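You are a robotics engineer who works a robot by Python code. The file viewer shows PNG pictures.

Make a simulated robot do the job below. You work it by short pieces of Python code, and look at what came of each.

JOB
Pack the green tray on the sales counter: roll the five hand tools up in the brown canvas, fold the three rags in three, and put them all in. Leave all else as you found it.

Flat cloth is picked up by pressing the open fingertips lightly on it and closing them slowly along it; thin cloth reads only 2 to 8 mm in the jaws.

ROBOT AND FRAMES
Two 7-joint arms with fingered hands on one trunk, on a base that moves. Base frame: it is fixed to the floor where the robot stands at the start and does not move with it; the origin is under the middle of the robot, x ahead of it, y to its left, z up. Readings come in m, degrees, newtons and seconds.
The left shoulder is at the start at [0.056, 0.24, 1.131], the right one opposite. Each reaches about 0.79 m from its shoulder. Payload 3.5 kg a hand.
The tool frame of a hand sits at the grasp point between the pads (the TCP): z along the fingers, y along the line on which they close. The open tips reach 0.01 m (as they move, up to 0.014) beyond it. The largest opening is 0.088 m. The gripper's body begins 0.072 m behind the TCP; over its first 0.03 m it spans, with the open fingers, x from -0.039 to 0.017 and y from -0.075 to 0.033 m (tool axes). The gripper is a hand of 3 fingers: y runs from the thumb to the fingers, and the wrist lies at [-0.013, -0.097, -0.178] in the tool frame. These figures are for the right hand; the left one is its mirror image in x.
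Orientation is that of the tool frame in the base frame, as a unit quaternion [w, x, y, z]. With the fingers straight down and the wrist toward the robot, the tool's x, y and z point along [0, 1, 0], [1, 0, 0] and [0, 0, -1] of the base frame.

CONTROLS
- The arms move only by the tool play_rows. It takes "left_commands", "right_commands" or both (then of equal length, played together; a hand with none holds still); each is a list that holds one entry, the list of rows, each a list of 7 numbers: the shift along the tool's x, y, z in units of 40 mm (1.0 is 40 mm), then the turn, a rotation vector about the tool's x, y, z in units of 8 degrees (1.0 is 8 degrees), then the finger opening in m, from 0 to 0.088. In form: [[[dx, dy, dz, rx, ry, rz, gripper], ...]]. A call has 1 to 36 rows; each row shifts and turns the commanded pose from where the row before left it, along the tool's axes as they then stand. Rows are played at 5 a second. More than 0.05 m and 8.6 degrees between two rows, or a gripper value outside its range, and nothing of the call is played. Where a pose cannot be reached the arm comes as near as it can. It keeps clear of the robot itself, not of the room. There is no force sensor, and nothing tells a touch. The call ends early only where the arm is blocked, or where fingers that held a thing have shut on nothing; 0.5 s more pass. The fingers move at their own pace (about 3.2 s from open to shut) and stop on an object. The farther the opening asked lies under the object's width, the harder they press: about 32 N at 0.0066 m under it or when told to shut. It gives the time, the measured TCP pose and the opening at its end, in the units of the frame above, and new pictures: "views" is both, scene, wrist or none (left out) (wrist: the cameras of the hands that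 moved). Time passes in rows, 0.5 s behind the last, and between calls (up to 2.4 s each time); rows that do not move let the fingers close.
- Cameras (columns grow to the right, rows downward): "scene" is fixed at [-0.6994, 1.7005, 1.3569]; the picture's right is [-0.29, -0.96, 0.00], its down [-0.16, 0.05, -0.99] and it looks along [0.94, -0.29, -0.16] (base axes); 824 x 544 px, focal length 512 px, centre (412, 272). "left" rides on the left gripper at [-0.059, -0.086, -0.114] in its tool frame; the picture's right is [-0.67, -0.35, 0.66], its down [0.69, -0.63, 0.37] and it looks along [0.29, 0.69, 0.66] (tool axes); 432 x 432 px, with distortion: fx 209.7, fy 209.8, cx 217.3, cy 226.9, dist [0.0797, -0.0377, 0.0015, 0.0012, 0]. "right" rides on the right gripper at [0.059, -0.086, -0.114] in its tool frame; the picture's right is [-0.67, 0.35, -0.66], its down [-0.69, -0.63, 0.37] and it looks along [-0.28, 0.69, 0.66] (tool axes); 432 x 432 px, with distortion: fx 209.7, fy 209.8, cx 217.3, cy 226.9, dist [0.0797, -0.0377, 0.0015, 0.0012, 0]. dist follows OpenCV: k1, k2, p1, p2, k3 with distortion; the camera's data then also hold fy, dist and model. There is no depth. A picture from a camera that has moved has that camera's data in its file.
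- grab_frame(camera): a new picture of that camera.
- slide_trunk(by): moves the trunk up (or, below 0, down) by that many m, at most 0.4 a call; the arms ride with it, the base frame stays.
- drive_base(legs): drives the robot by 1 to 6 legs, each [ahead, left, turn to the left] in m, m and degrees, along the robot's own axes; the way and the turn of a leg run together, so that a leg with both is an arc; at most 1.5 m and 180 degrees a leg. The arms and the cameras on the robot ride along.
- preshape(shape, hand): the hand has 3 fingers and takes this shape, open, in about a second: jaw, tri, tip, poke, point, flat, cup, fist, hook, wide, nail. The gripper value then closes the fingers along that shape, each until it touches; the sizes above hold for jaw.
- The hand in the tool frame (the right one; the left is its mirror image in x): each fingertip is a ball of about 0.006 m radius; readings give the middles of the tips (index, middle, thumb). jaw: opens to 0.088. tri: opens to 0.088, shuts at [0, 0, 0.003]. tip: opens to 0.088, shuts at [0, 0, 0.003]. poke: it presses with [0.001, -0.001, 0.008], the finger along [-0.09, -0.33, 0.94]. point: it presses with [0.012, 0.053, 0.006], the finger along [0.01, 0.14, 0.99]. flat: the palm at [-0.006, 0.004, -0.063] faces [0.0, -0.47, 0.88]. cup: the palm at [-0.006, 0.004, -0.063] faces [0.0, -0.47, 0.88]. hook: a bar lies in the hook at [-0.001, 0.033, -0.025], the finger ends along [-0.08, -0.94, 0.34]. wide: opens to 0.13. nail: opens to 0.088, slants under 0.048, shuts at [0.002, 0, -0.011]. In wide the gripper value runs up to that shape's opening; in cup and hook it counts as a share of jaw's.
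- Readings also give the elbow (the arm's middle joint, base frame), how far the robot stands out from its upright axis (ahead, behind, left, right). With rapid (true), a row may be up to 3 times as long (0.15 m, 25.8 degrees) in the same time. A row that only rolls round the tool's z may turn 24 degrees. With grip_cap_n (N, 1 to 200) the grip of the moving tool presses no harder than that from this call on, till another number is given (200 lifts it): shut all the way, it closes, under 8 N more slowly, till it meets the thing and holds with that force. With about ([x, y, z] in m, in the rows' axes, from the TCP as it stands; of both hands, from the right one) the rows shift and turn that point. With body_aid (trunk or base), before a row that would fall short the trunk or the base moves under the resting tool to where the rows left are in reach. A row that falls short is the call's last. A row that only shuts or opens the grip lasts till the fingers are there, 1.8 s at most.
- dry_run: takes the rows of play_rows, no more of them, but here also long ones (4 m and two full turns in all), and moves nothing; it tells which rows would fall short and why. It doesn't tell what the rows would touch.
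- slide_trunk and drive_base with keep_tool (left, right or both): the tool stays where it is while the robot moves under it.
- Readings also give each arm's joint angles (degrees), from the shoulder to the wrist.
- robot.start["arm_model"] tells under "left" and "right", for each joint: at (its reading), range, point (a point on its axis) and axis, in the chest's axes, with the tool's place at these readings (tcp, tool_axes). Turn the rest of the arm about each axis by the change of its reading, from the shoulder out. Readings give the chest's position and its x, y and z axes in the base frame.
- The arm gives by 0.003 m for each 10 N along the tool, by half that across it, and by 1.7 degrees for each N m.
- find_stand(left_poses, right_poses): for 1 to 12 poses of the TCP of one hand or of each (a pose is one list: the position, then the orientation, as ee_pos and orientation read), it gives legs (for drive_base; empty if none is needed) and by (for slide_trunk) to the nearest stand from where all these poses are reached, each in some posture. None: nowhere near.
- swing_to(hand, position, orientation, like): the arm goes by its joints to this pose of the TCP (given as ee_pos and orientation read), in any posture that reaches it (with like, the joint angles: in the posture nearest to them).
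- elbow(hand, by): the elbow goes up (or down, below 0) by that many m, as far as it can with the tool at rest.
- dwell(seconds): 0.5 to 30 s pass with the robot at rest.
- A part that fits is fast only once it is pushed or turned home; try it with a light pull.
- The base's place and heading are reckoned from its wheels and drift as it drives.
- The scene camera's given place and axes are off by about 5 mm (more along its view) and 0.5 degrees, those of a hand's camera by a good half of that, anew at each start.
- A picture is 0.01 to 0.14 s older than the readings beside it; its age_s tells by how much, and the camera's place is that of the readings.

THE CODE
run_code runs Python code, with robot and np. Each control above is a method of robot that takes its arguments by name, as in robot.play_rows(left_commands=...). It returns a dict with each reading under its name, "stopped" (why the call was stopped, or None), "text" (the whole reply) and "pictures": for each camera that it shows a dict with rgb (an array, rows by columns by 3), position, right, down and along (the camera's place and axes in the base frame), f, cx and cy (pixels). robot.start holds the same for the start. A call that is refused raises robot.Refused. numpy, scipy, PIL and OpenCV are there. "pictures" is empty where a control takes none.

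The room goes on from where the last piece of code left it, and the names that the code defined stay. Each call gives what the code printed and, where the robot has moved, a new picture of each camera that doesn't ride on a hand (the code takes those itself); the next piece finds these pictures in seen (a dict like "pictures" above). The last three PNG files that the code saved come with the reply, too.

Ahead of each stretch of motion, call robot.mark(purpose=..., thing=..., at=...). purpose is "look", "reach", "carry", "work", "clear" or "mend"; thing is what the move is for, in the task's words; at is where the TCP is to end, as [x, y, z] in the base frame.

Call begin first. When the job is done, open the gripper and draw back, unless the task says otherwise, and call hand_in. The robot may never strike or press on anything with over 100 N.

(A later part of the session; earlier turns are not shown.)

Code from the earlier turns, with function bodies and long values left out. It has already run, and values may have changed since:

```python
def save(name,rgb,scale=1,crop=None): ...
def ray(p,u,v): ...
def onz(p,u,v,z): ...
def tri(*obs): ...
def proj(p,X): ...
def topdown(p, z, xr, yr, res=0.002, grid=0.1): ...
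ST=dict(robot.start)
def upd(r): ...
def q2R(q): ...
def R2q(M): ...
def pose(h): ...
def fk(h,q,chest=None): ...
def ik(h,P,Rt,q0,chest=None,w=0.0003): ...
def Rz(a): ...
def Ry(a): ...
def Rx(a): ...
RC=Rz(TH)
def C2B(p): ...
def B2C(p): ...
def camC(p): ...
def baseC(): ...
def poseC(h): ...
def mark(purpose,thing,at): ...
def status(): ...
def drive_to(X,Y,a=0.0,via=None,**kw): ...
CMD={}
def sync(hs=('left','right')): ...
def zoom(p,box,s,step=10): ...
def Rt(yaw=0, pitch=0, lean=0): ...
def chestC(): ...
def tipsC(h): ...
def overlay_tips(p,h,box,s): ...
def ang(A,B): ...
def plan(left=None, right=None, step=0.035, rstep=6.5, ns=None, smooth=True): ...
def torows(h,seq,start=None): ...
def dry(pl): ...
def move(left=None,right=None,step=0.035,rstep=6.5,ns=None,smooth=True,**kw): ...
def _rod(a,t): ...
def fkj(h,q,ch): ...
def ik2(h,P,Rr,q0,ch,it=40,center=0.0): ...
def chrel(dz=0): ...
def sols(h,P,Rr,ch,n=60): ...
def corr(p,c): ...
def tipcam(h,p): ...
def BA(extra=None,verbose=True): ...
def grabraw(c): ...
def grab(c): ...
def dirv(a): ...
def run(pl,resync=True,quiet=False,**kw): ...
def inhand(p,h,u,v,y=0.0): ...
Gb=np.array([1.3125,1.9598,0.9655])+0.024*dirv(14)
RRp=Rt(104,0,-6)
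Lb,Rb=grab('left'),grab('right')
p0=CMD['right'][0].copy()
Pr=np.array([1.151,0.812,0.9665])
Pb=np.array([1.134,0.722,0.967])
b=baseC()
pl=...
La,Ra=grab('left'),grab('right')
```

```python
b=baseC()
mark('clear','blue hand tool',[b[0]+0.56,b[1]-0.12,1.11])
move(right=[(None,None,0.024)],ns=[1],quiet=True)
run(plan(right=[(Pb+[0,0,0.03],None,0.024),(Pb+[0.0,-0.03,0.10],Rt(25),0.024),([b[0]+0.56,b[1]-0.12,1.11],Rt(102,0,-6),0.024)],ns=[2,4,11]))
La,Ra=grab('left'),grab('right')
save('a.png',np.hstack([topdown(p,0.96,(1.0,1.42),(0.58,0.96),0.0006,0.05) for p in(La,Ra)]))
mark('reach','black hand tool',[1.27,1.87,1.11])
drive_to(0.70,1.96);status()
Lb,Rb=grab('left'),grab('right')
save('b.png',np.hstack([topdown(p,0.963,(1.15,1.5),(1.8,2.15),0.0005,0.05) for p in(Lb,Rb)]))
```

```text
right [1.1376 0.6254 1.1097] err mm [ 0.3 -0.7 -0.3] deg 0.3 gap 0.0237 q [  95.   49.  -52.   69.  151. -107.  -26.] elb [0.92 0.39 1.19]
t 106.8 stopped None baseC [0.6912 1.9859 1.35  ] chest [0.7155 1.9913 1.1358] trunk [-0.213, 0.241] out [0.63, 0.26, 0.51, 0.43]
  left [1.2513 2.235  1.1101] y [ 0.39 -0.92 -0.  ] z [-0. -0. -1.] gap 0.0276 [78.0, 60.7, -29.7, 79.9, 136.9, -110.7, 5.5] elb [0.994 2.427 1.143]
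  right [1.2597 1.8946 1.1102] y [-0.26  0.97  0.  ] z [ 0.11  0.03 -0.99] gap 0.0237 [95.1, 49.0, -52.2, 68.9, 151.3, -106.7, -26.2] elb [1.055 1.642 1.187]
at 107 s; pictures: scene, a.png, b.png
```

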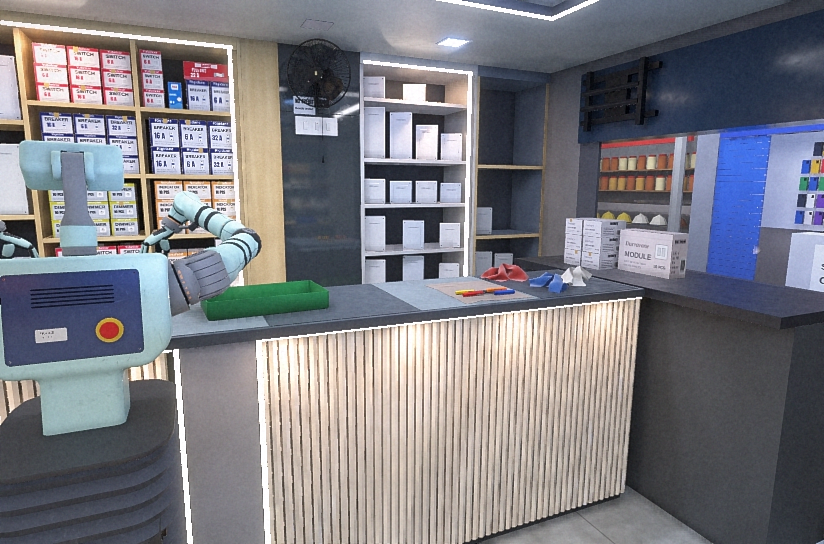

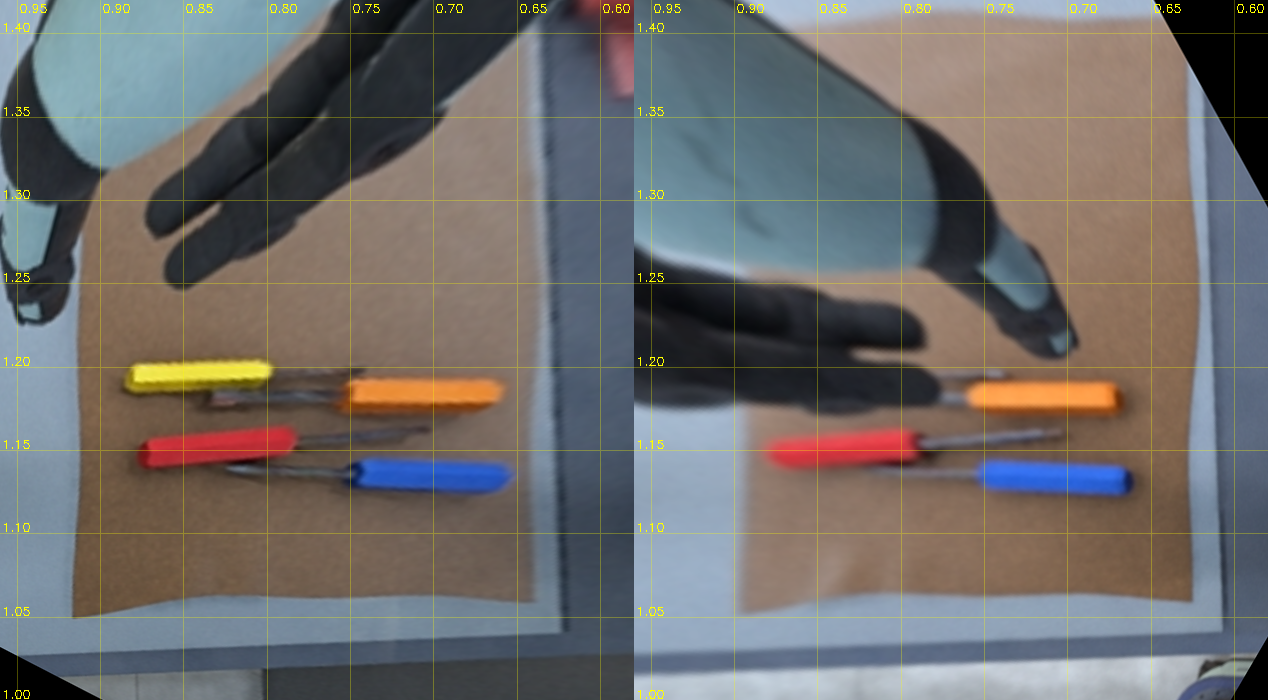

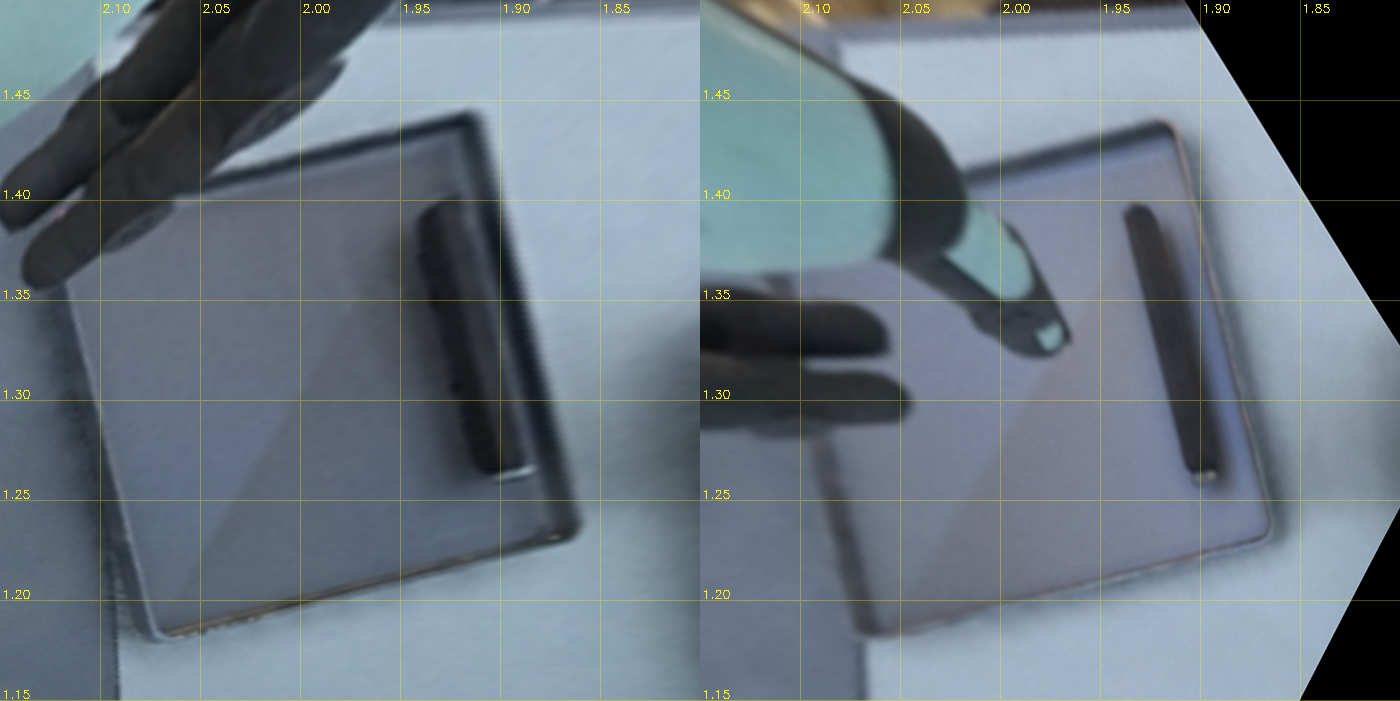

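```python
Gk=np.array([1.327,1.9158,0.9655]);RRp=Rt(103.7,0,-6)
mark('reach','black hand tool',Gk)
run(plan(right=[(Gk+[-0.006,-0.001,0.05],RRp,0.024),(Gk+[0,0,0.018],None,0.024),(Gk,None,0.024)],ns=[4,2,3]))
if not ST['stopped']: move(right=[(None,None,0.0)],ns=[1],grip_cap_n=12)
Lb,Rb=grab('left'),grab('right')
save('c.png',np.hstack([Lb['rgb'],Rb['rgb']]),2)
```

```text
right [1.3275 1.9154 0.9658] err mm [ 0.5 -0.4  0.3] deg 0.2 gap 0.0237 q [  87.   32.  -52.   44.  137. -100.  -47.] elb [1.08 1.71 1.12]
right [1.3263 1.9161 0.9659] err mm [-0.7  0.3  0.4] deg 0.2 gap 0.0135 q [  87.   32.  -52.   45.  137. -100.  -47.] elb [1.07 1.71 1.12]
at 111 s; pictures: scene, c.png
```

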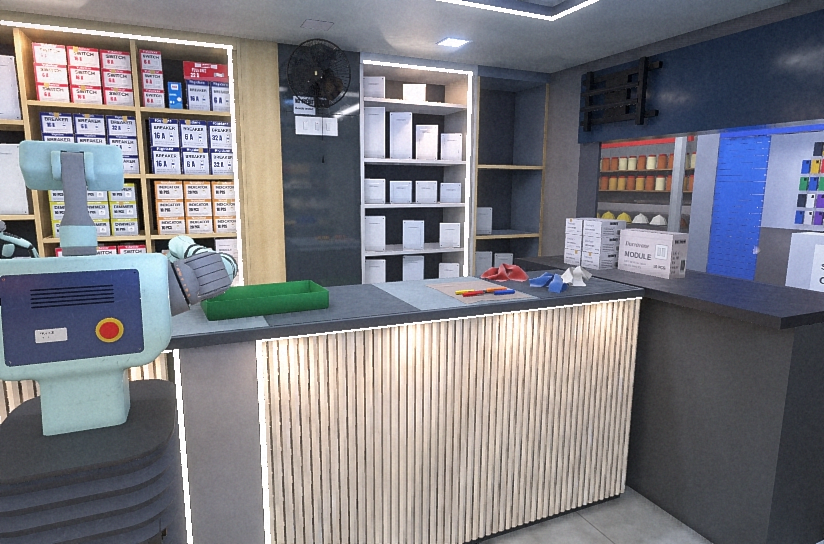

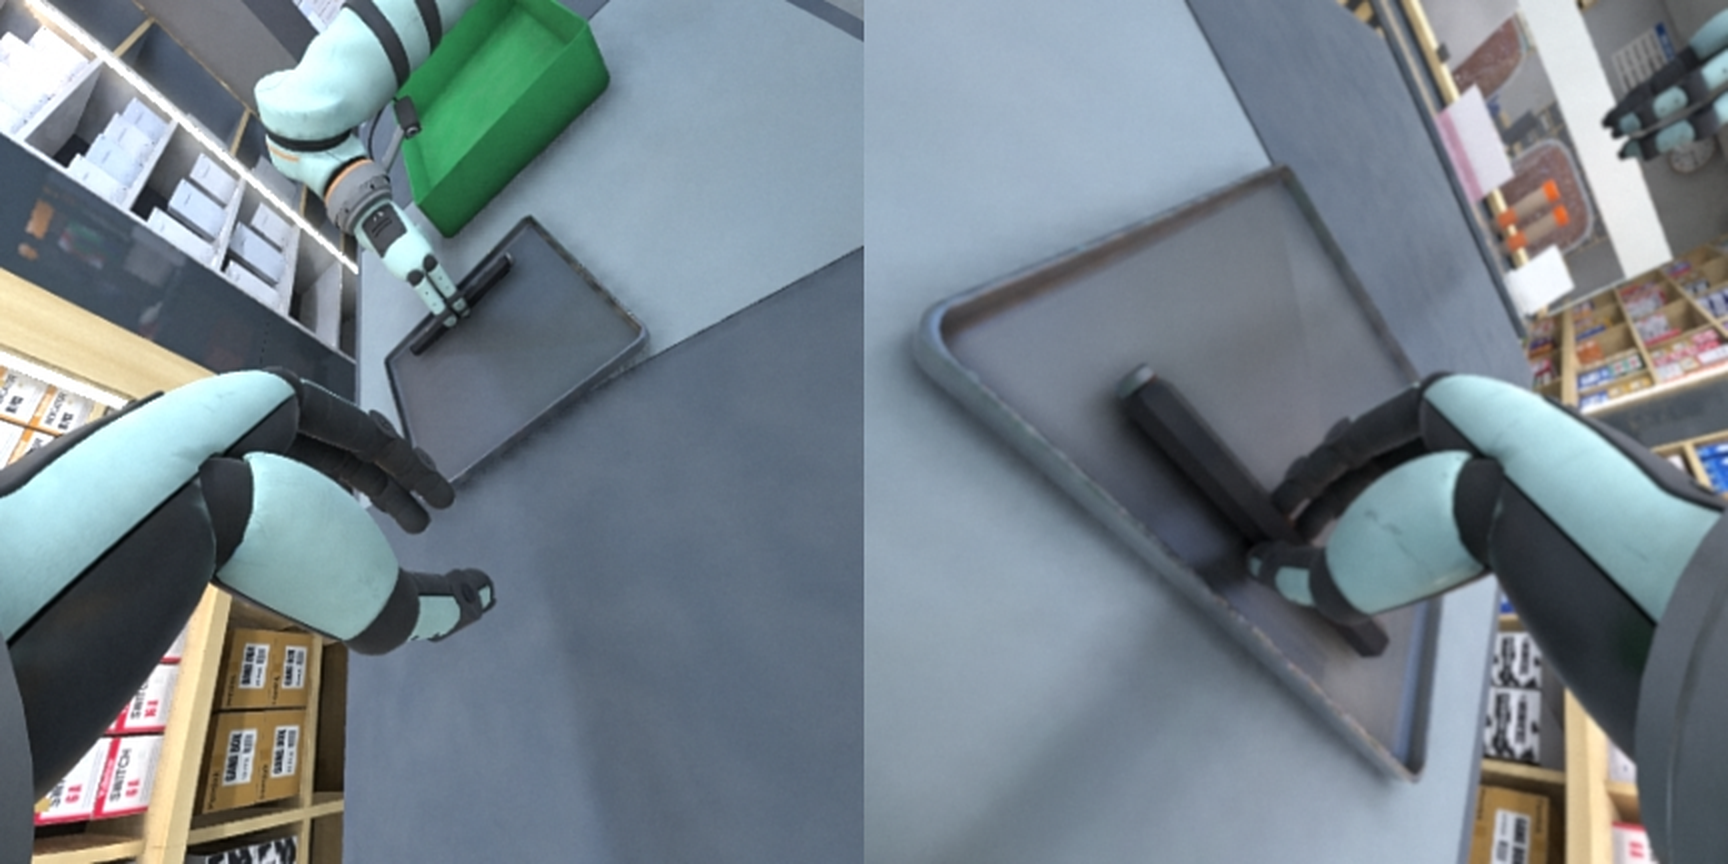

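```python
def pitch_range(x,dz,y=0.085,z=0.978,lean=0):
    ch=chrel(dz);h='left';P=np.array([x,y,z])
    q0,e,Q=ik2(h,P,Rt(0,0,lean),[80,42,-65,100,80,-100,105],ch,60,0.2)
    if e>1e-3: return None
    res=[]
    for sg in(-1,1):
        q=q0.copy();last=0;el=Q[3][2]
        for a in range(5,100,5):
            q,e,Qq=ik2(h,P,Rt(0,sg*a,lean),q,ch,12,0.15)
            if e>1.5e-3:break
            last=sg*a;el=Qq[3][2]
        res+=[last,round(el,2)]
    return res
for dz in(0,0.08,0.16,0.23):
    print(dz,[(x,pitch_range(x,dz)) for x in(0.38,0.42,0.46,0.5,0.54,0.58,0.62)])
```

```text
0 [(0.38, None), (0.42, [-10, np.float64(1.18), 60, np.float64(1.16)]), (0.46, [-95, np.float64(0.85), 60, np.float64(1.14)]), (0.5, [-95, np.float64(0.89), 55, np.float64(1.14)]), (0.54, [-95, np.float64(0.89), 55, np.float64(1.14)]), (0.58, [-95, np.float64(0.9), 50, np.float64(1.15)]), (0.62, [-95, np.float64(0.91), 35, np.float64(1.15)])]
0.08 [(0.38, None), (0.42, [-95, np.float64(0.93), 70, np.float64(1.16)]), (0.46, [-95, np.float64(0.94), 70, np.float64(1.16)]), (0.5, [-95, np.float64(0.94), 65, np.float64(1.16)]), (0.54, [-95, np.float64(0.94), 60, np.float64(1.18)]), (0.58, [-95, np.float64(0.95), 50, np.float64(1.19)]), (0.62, [-95, np.float64(0.97), 35, np.float64(1.19)])]
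0.16 [(0.38, [-95, np.float64(1.0), 80, np.float64(1.17)]), (0.42, [-95, np.float64(1.0), 80, np.float64(1.18)]), (0.46, [-95, np.float64(1.0), 75, np.float64(1.19)]), (0.5, [-90, np.float64(1.01), 65, np.float64(1.21)]), (0.54, [-90, np.float64(1.01), 55, np.float64(1.22)]), (0.58, [-85, np.float64(1.02), 45, np.float64(1.23)]), (0.62, [-80, np.float64(1.03), 35, np.float64(1.24)])]
0.23 [(0.38, [-80, np.float64(1.07), 90, np.float64(1.2)]), (0.42, [-80, np.float64(1.07), 80, np.float64(1.22)]), (0.46, [-80, np.float64(1.07), 70, np.float64(1.23)]), (0.5, [-80, np.float64(1.07), 60, np.float64(1.25)]), (0.54, [-75, np.float64(1.08), 50, np.float64(1.26)]), (0.58, [-70, np.float64(1.08), 40, np.float64(1.26)]), (0.62, [-70, np.float64(1.1), 25, np.float64(1.25)])]
at 111 s; pictures: none, as the robot has not moved
```

```python
b=baseC();p0=CMD['right'][0].copy()
mark('carry','black hand tool',[b[0]+0.48,b[1]-0.13,1.10])
run(plan(right=[(p0+[0,0,0.03],None,0.0),(p0+[-0.03,-0.01,0.10],Rt(85,0,-6),0.0),([b[0]+0.48,b[1]-0.13,1.10],Rt(0,0,-6),0.0)],
         left=[None,None,([b[0]+0.47,b[1]+0.17,1.10],Rt(0),0.05)],ns=[2,3,12]))
if not ST['stopped'] and ST['right_finger_gap']>0.006:
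    mark('carry','black hand tool',[1.15,0.65,1.10])
    drive_to(0.665,0.79)
    r=upd(robot.slide_trunk(by=0.2,keep_tool='both'));sync();status();print(RC.T@np.array(ST['chest axes']).T)
    L9,R9=grab('left'),grab('right')
    save('c.png',np.hstack([L9['rgb'],R9['rgb']]),2)
    save('b.png',np.hstack([topdown(p,0.96,(1.0,1.42),(0.58,0.96),0.0006,0.05) for p in(L9,R9)]))
```

```text
left [1.1609 2.1552 1.0998] err mm [-0.4 -0.7 -0.2] deg 0.1 gap 0.0486 q [  95.   70.  -55.  124.  111. -111.  110.] elb [0.97 2.43 1.22]
right [1.1706 1.8554 1.1   ] err mm [-0.6 -0.5  0. ] deg 0.3 gap 0.0132 q [ 117.   69.  -81.  122.  111. -102.  112.] elb [0.99 1.59 1.29]
t 125.1 stopped None baseC [0.6758 0.7669 0.05  ] chest [0.6492 0.7666 1.3386] trunk [-0.414, 0.041] out [0.53, 0.26, 0.5, 0.46]
  left [1.1439 0.9216 1.0986] y [ 1.   -0.02  0.  ] z [ 0. -0. -1.] gap 0.0486 [61.4, 56.5, -65.5, 117.5, 69.2, -91.6, 102.8] elb [0.928 1.198 1.294]
  right [1.1477 0.6219 1.099 ] y [ 1.   -0.02  0.  ] z [ 0.   -0.1  -0.99] gap 0.012 [84.6, 54.0, -92.0, 115.1, 72.3, -86.3, 115.3] elb [0.963 0.373 1.377]
[[ 0.9999 -0.0001  0.0082]
 [ 0.0001  1.      0.0002]
 [-0.0081 -0.0002  1.    ]]
at 125 s; pictures: scene, c.png, b.png
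```

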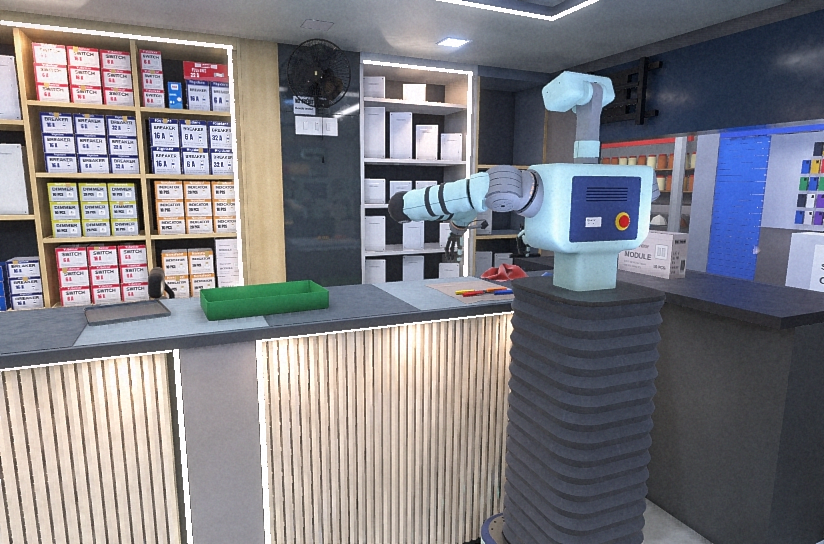

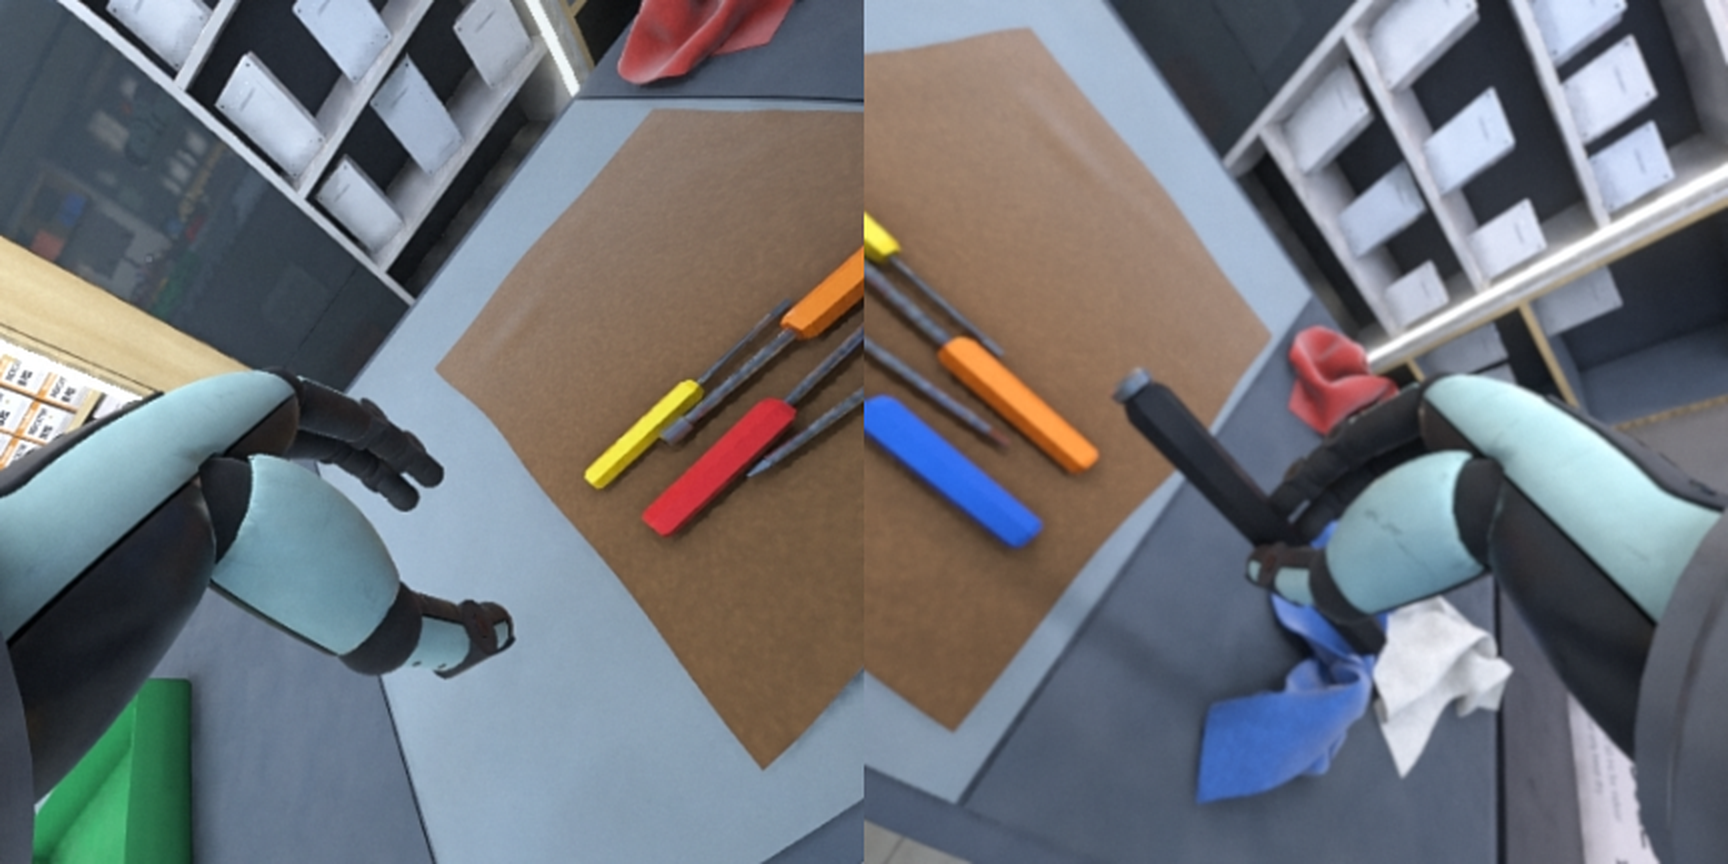

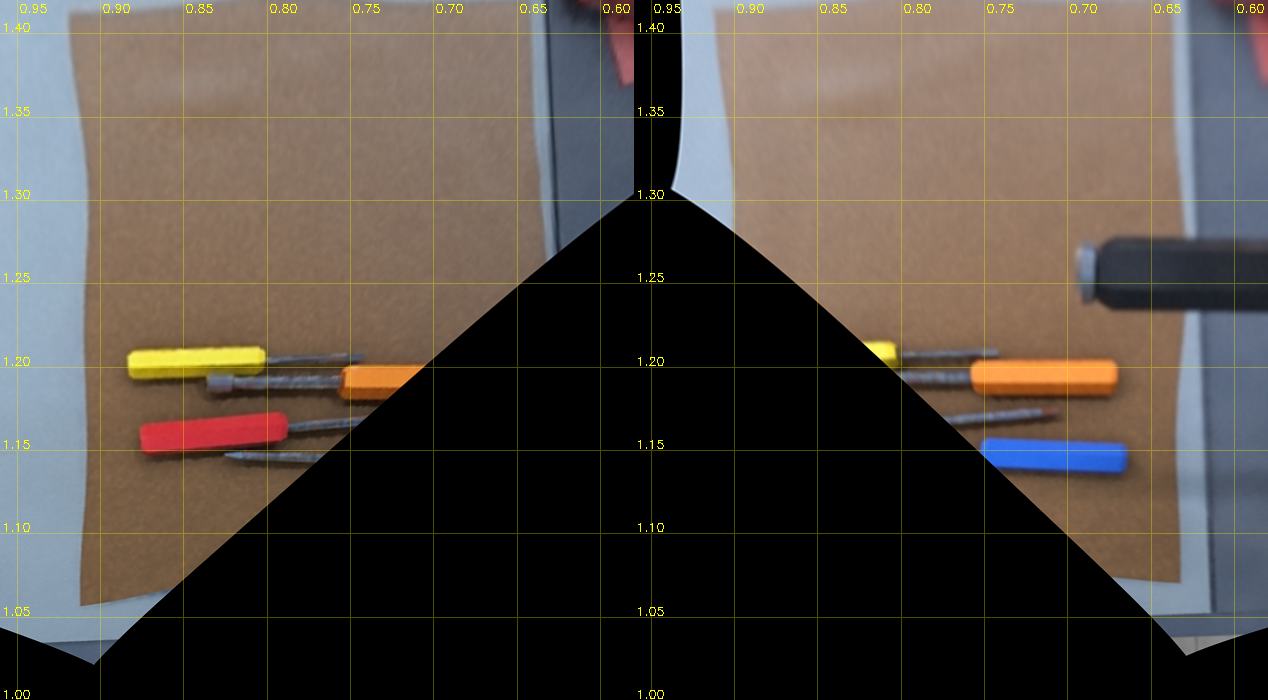

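```python
Pk=np.array([1.177,0.775,0.978])
mark('carry','black hand tool',Pk)
run(plan(right=[(Pk+[0,-0.01,0.035],Rt(0,0,-6),0.0),(Pk+[0,0,0.008],None,0.0),(Pk,None,0.0)],ns=[5,2,2]))
move(right=[(None,None,0.026)],ns=[1])
La,Ra=grab('left'),grab('right')
save('c.png',np.hstack([La['rgb'],Ra['rgb']]),2)
for dz in(0,-0.06):
    print(dz,[(x,pitch_range(x,dz)) for x in(0.34,0.38,0.42,0.46,0.5,0.54)])
```

```text
right [1.1779 0.7752 0.9799] err mm [0.9 0.2 1.9] deg 0.3 gap 0.012 q [ 77.  18. -95.  79.  64. -82. 116.] elb [1.   0.53 1.28]
right [1.1779 0.7752 0.9801] err mm [0.9 0.2 2.1] deg 0.3 gap 0.0243 q [ 77.  18. -95.  79.  64. -82. 116.] elb [1.   0.53 1.28]
0 [(0.34, [-85, np.float64(1.05), 85, np.float64(1.19)]), (0.38, [-85, np.float64(1.05), 80, np.float64(1.21)]), (0.42, [-85, np.float64(1.05), 70, np.float64(1.23)]), (0.46, [-80, np.float64(1.05), 60, np.float64(1.24)]), (0.5, [-80, np.float64(1.06), 50, np.float64(1.25)]), (0.54, [-75, np.float64(1.07), 35, np.float64(1.24)])]
-0.06 [(0.34, [-95, np.float64(0.99), 80, np.float64(1.17)]), (0.38, [-95, np.float64(0.99), 75, np.float64(1.17)]), (0.42, [-95, np.float64(1.0), 75, np.float64(1.19)]), (0.46, [-90, np.float64(1.0), 65, np.float64(1.21)]), (0.5, [-90, np.float64(1.01), 50, np.float64(1.21)]), (0.54, [-85, np.float64(1.01), 40, np.float64(1.22)])]
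at 129 s; pictures: scene, c.png
```

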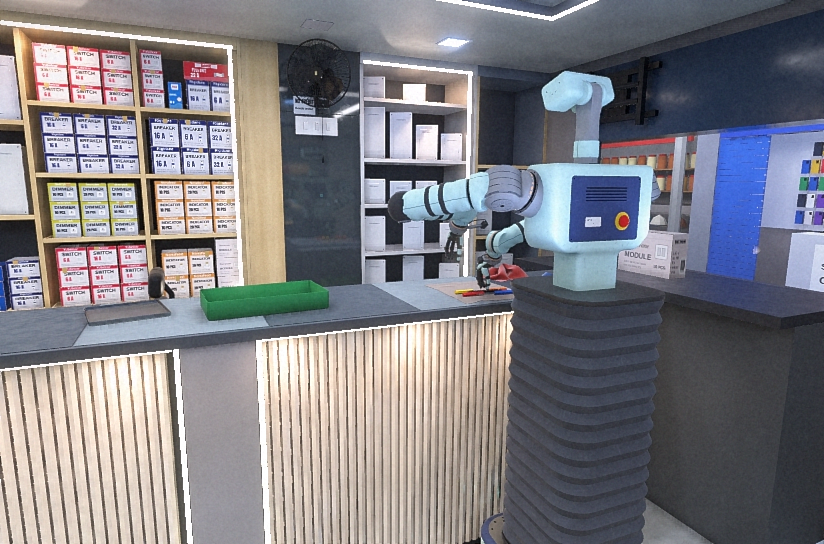

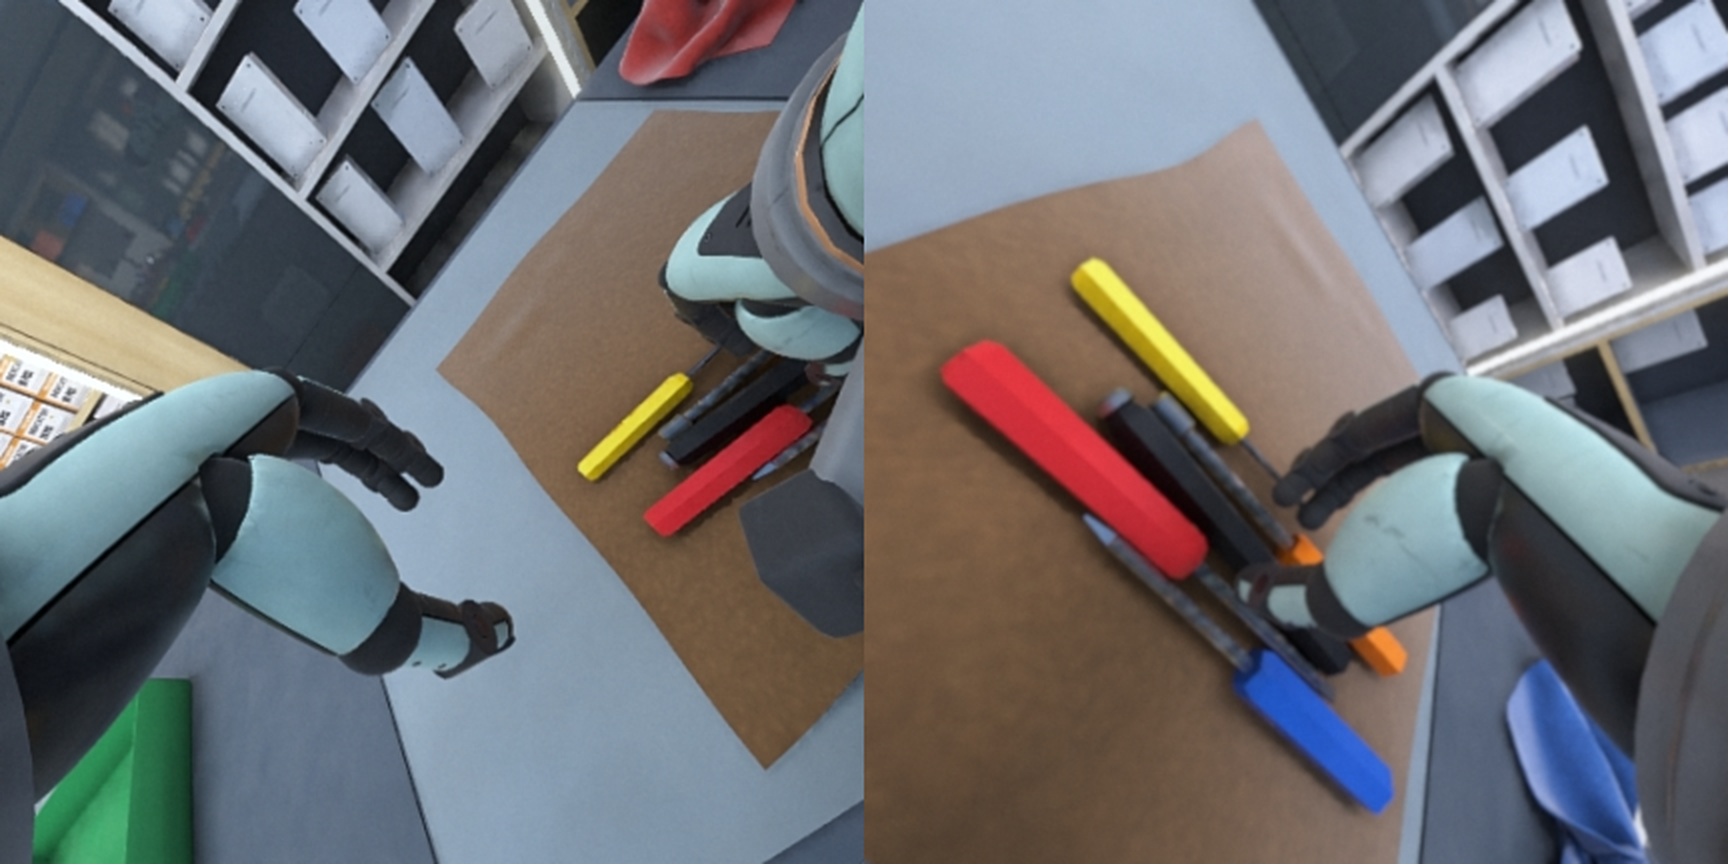

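```python
mark('reach','brown canvas',[1.09,0.674,0.99])
pl=plan(right=[(Pk+[0,0,0.025],None,0.032),([1.12,0.70,1.02],Rt(2),0.032),([1.088,0.674,0.99],Rt(2),0.032)],
        left=[None,([1.10,0.885,1.03],Rt(2),0.032),([1.082,0.864,0.99],Rt(2),0.032)],ns=[2,4,3])
run(pl)
r=upd(robot.drive_base(legs=[[0.045,0,0]],keep_tool='both'));sync();status()
La,Ra=grab('left'),grab('right')
save('c.png',np.hstack([La['rgb'],Ra['rgb']]),2)
save('b.png',np.hstack([topdown(p,0.953,(1.0,1.3),(0.58,0.96),0.0005,0.05) for p in(La,Ra)]))
```

```text
left [1.0827 0.8646 0.9917] err mm [0.7 0.6 1.7] deg 0.4 gap 0.0324 q [  51.   42.  -75.  117.   52. -100.  120.] elb [0.93 1.15 1.21]
right [1.0881 0.674  0.9917] err mm [0.1 0.  1.7] deg 0.3 gap 0.0306 q [ 72.  43. -98. 116.  53. -85. 130.] elb [0.97 0.4  1.3 ]
t 134.2 stopped None baseC [ 0.7208  0.7641 -0.25  ] chest [0.6941 0.7664 1.3398] trunk [-0.414, 0.041] out [0.42, 0.26, 0.45, 0.44]
  left [1.0836 0.8641 0.9912] y [ 1.    0.03 -0.  ] z [-0. -0. -1.] gap 0.0324 [48.1, 42.8, -76.8, 124.8, 51.9, -107.9, 127.6] elb [0.96  1.159 1.2  ]
  right [1.0888 0.6737 0.9914] y [ 1.    0.03 -0.  ] z [-0. -0. -1.] gap 0.0306 [69.5, 43.7, -98.3, 123.8, 52.5, -94.0, 137.3] elb [1.012 0.396 1.285]
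at 134 s; pictures: scene, c.png, b.png
```

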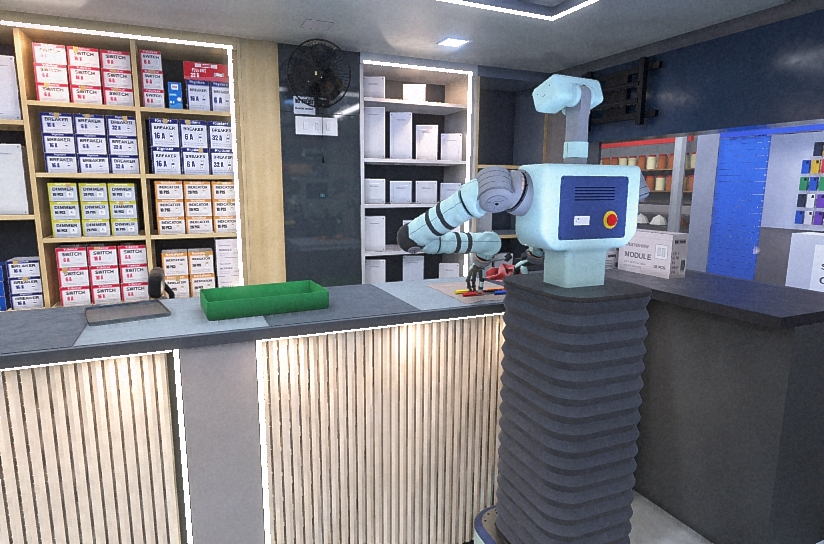

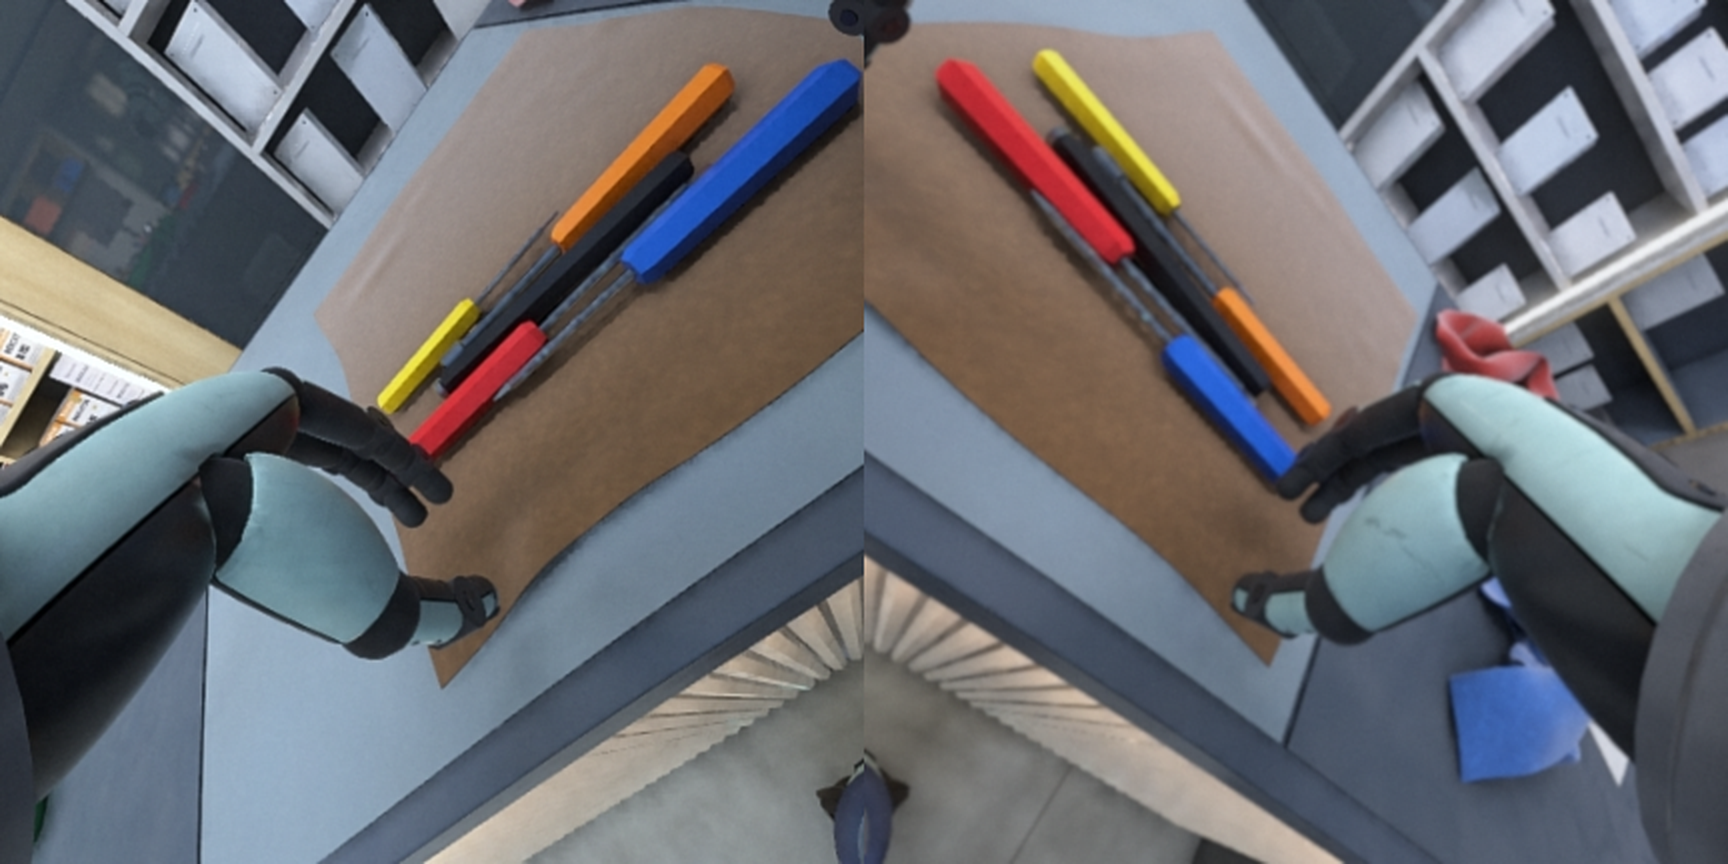

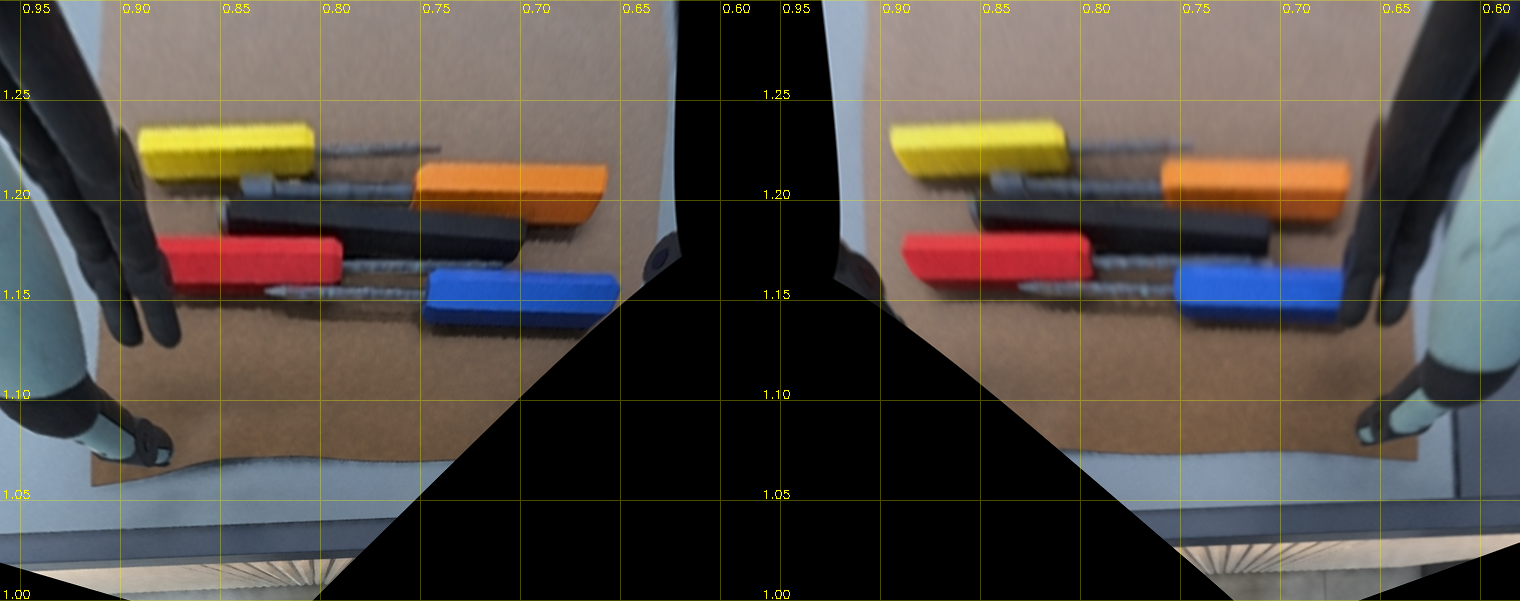

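```python
PL=np.array([1.094,0.864,0.9595]);PR=np.array([1.098,0.674,0.9595])
mark('reach','brown canvas',PR)
move(left=[(PL+[-0.007,0,0.009],None,None),(PL+[0,0,0.005],None,None),(PL,None,None)],right=[(PR+[-0.008,0,0.009],None,None),(PR+[0,0,0.005],None,None),(PR,None,None)],ns=[2,2,2])
print(tipsC('left'),tipsC('right'))
def look(z=0.953,xr=(1.0,1.3),yr=(0.58,0.96),res=0.0005,td=True):
    global La,Ra
    La,Ra=grab('left'),grab('right')
    save('c.png',np.hstack([La['rgb'],Ra['rgb']]),2)
    if td: save('b.png',np.hstack([topdown(p,z,xr,yr,res,0.05) for p in(La,Ra)]))
look(td=False)
```

```text
left [1.0931 0.8642 0.9604] err mm [-0.9  0.2  0.9] deg 0.1 gap 0.0324 q [  46.   41.  -79.  119.   46. -101.  124.] elb [0.96 1.15 1.19]
right [1.0972 0.674  0.9608] err mm [-0.8  0.   1.3] deg 0.0 gap 0.0309 q [ 66.  42. -99. 118.  48. -90. 135.] elb [1.01 0.4  1.27]
[[1.1151 0.8595 0.9572]
 [1.1151 0.8738 0.9572]
 [1.071  0.8639 0.958 ]] [[1.1196 0.6797 0.9579]
 [1.1192 0.6661 0.9579]
 [1.075  0.6736 0.9579]]
at 136 s; pictures: scene, c.png
```

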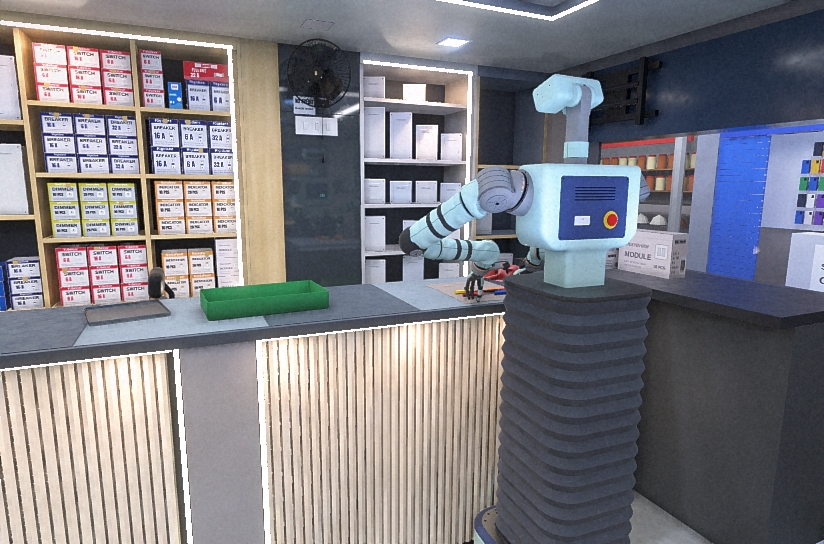

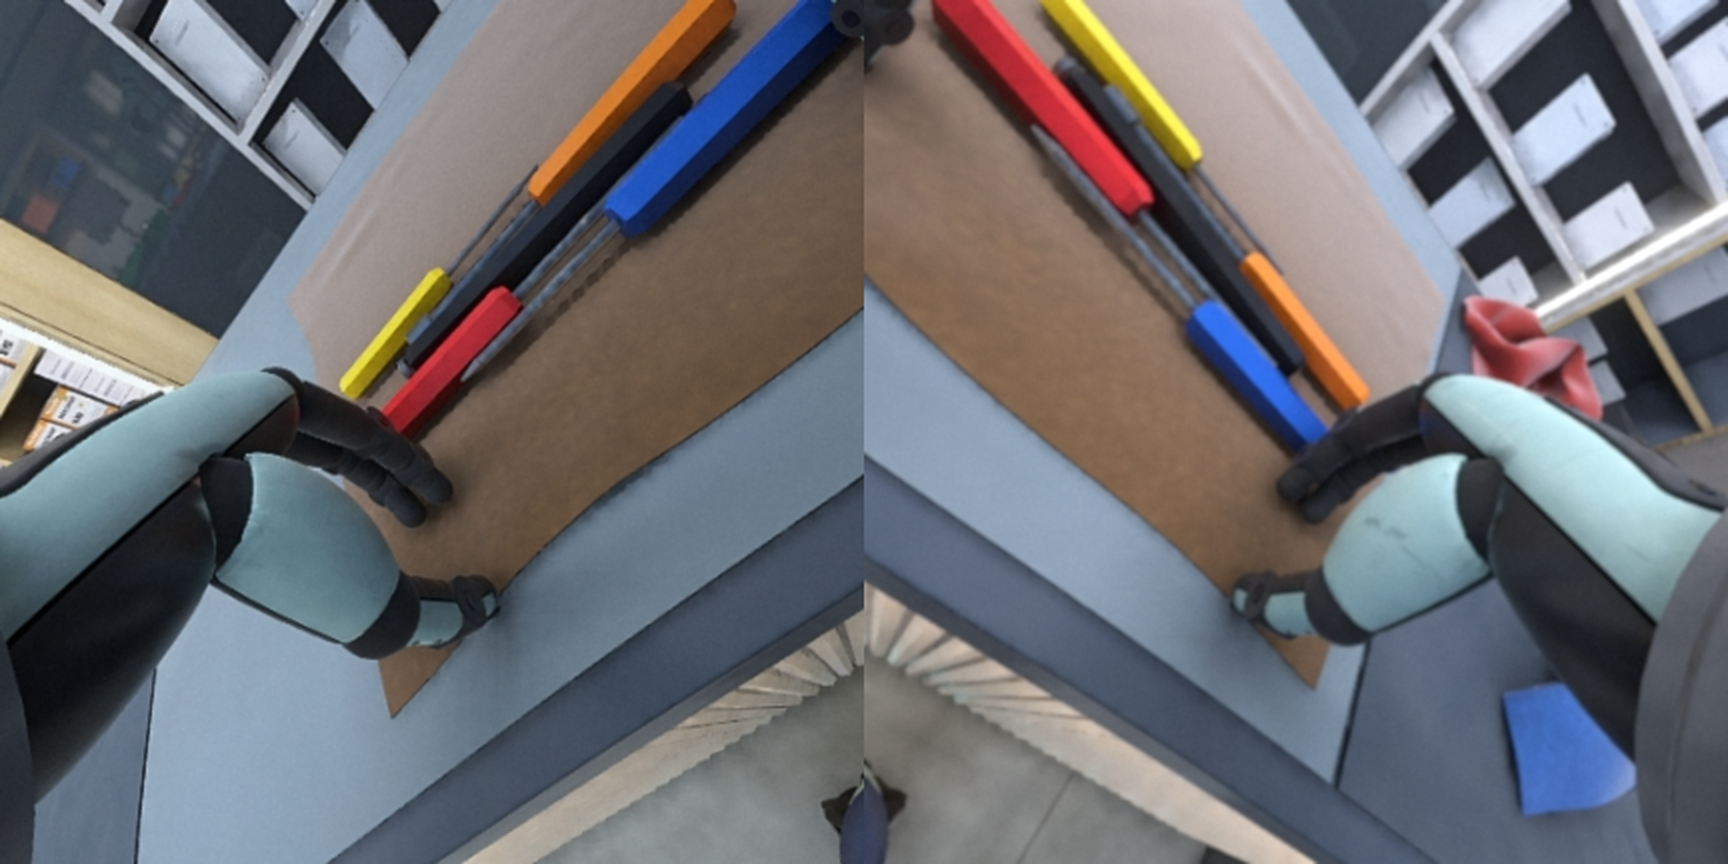

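```python
mark('work','brown canvas',PR+[0.009,0,0])
def pinch_seq(P,d,gaps,adv,dz=-0.001):
    n=len(gaps);return [(np.array(P)+np.array(d)*adv*(i+1)/n+[0,0,dz],None,g) for i,g in enumerate(gaps)]
gaps=[0.027,0.022,0.017,0.013,0.0]
move(left=pinch_seq(PL,[1,0,0],gaps,0.009)+[None],right=pinch_seq(PR,[1,0,0],gaps,0.009)+[None],ns=[1,1,1,1,2,3],grip_cap_n=25)
print(ST['left_fingertips'],ST['right_fingertips'])
look(td=False)
```

```text
left [1.1023 0.8632 0.9603] err mm [-0.7 -0.8  1.8] deg 0.1 gap 0.0054 q [ 47.  41. -78. 117.  46. -99. 123.] elb [0.96 1.15 1.19]
right [1.1061 0.6736 0.9601] err mm [-0.9 -0.4  1.6] deg 0.2 gap 0.0057 q [ 66.  42. -99. 116.  47. -88. 133.] elb [1.01 0.4  1.27]
[[-0.0053, 0.0096, 0.0032], [0.009, 0.0059, 0.002], [-0.0014, -0.0008, 0.0001]] [[0.0065, 0.0076, 0.0023], [-0.0089, 0.006, 0.0022], [0.0021, 0.0001, -0.0007]]
at 138 s; pictures: scene, c.png
```

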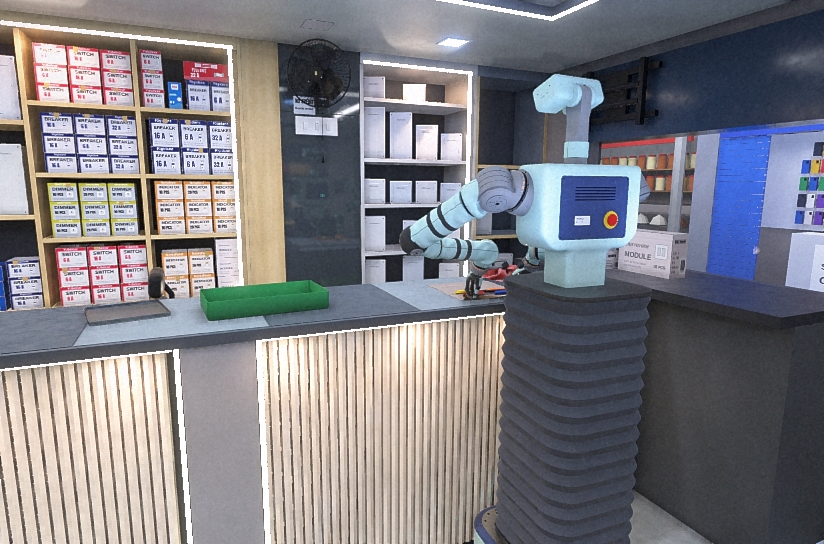

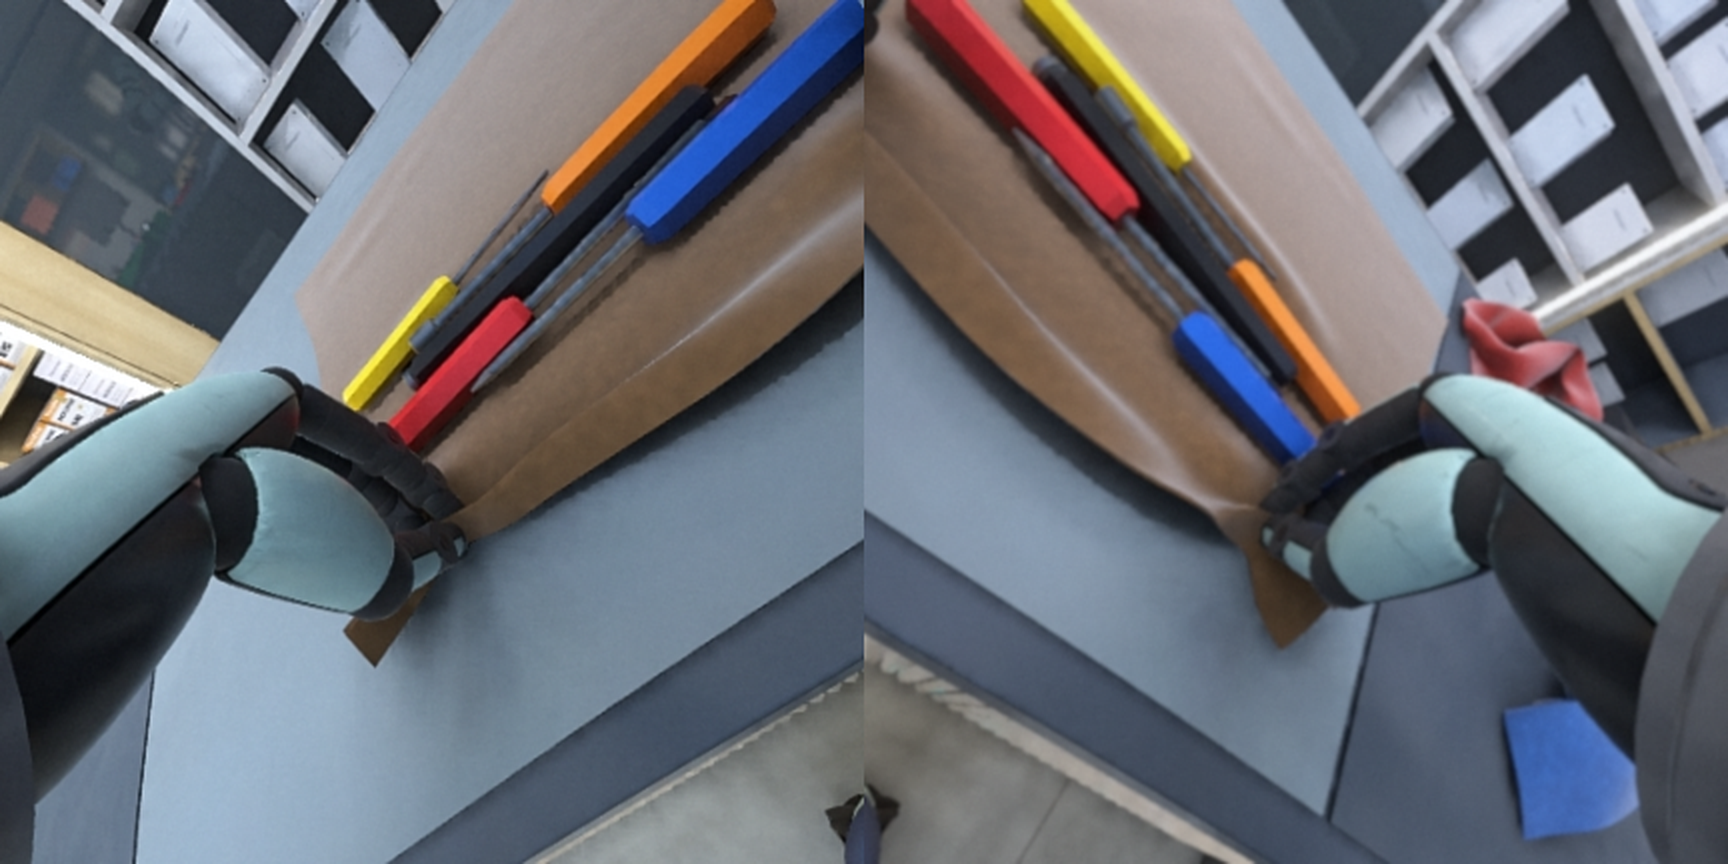

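```python
save('a.png',zoom(Ra,(180,170,340,320),6))
for uv in[(206,251),(221,233),(234,221),(258,208),(282,199)]: 
    P,Rr=poseC('right');o,d=ray(Ra,*uv);o=Rr.T@(o-P);d=Rr.T@d;print(uv,o+d*(0.008-o[0])/d[0])
save('b.png',np.hstack([topdown(p,0.961,(1.0,1.3),(0.58,0.96),0.0005,0.05) for p in(La,Ra)]))
```

```text
(206, 251) [ 0.008   0.0098 -0.0018]
(221, 233) [ 0.008   0.0254 -0.0102]
(234, 221) [ 0.008   0.0336 -0.0205]
(258, 208) [ 0.008   0.0338 -0.0429]
(282, 199) [ 0.008   0.0288 -0.0622]
at 138 s; pictures: a.png, b.png
```

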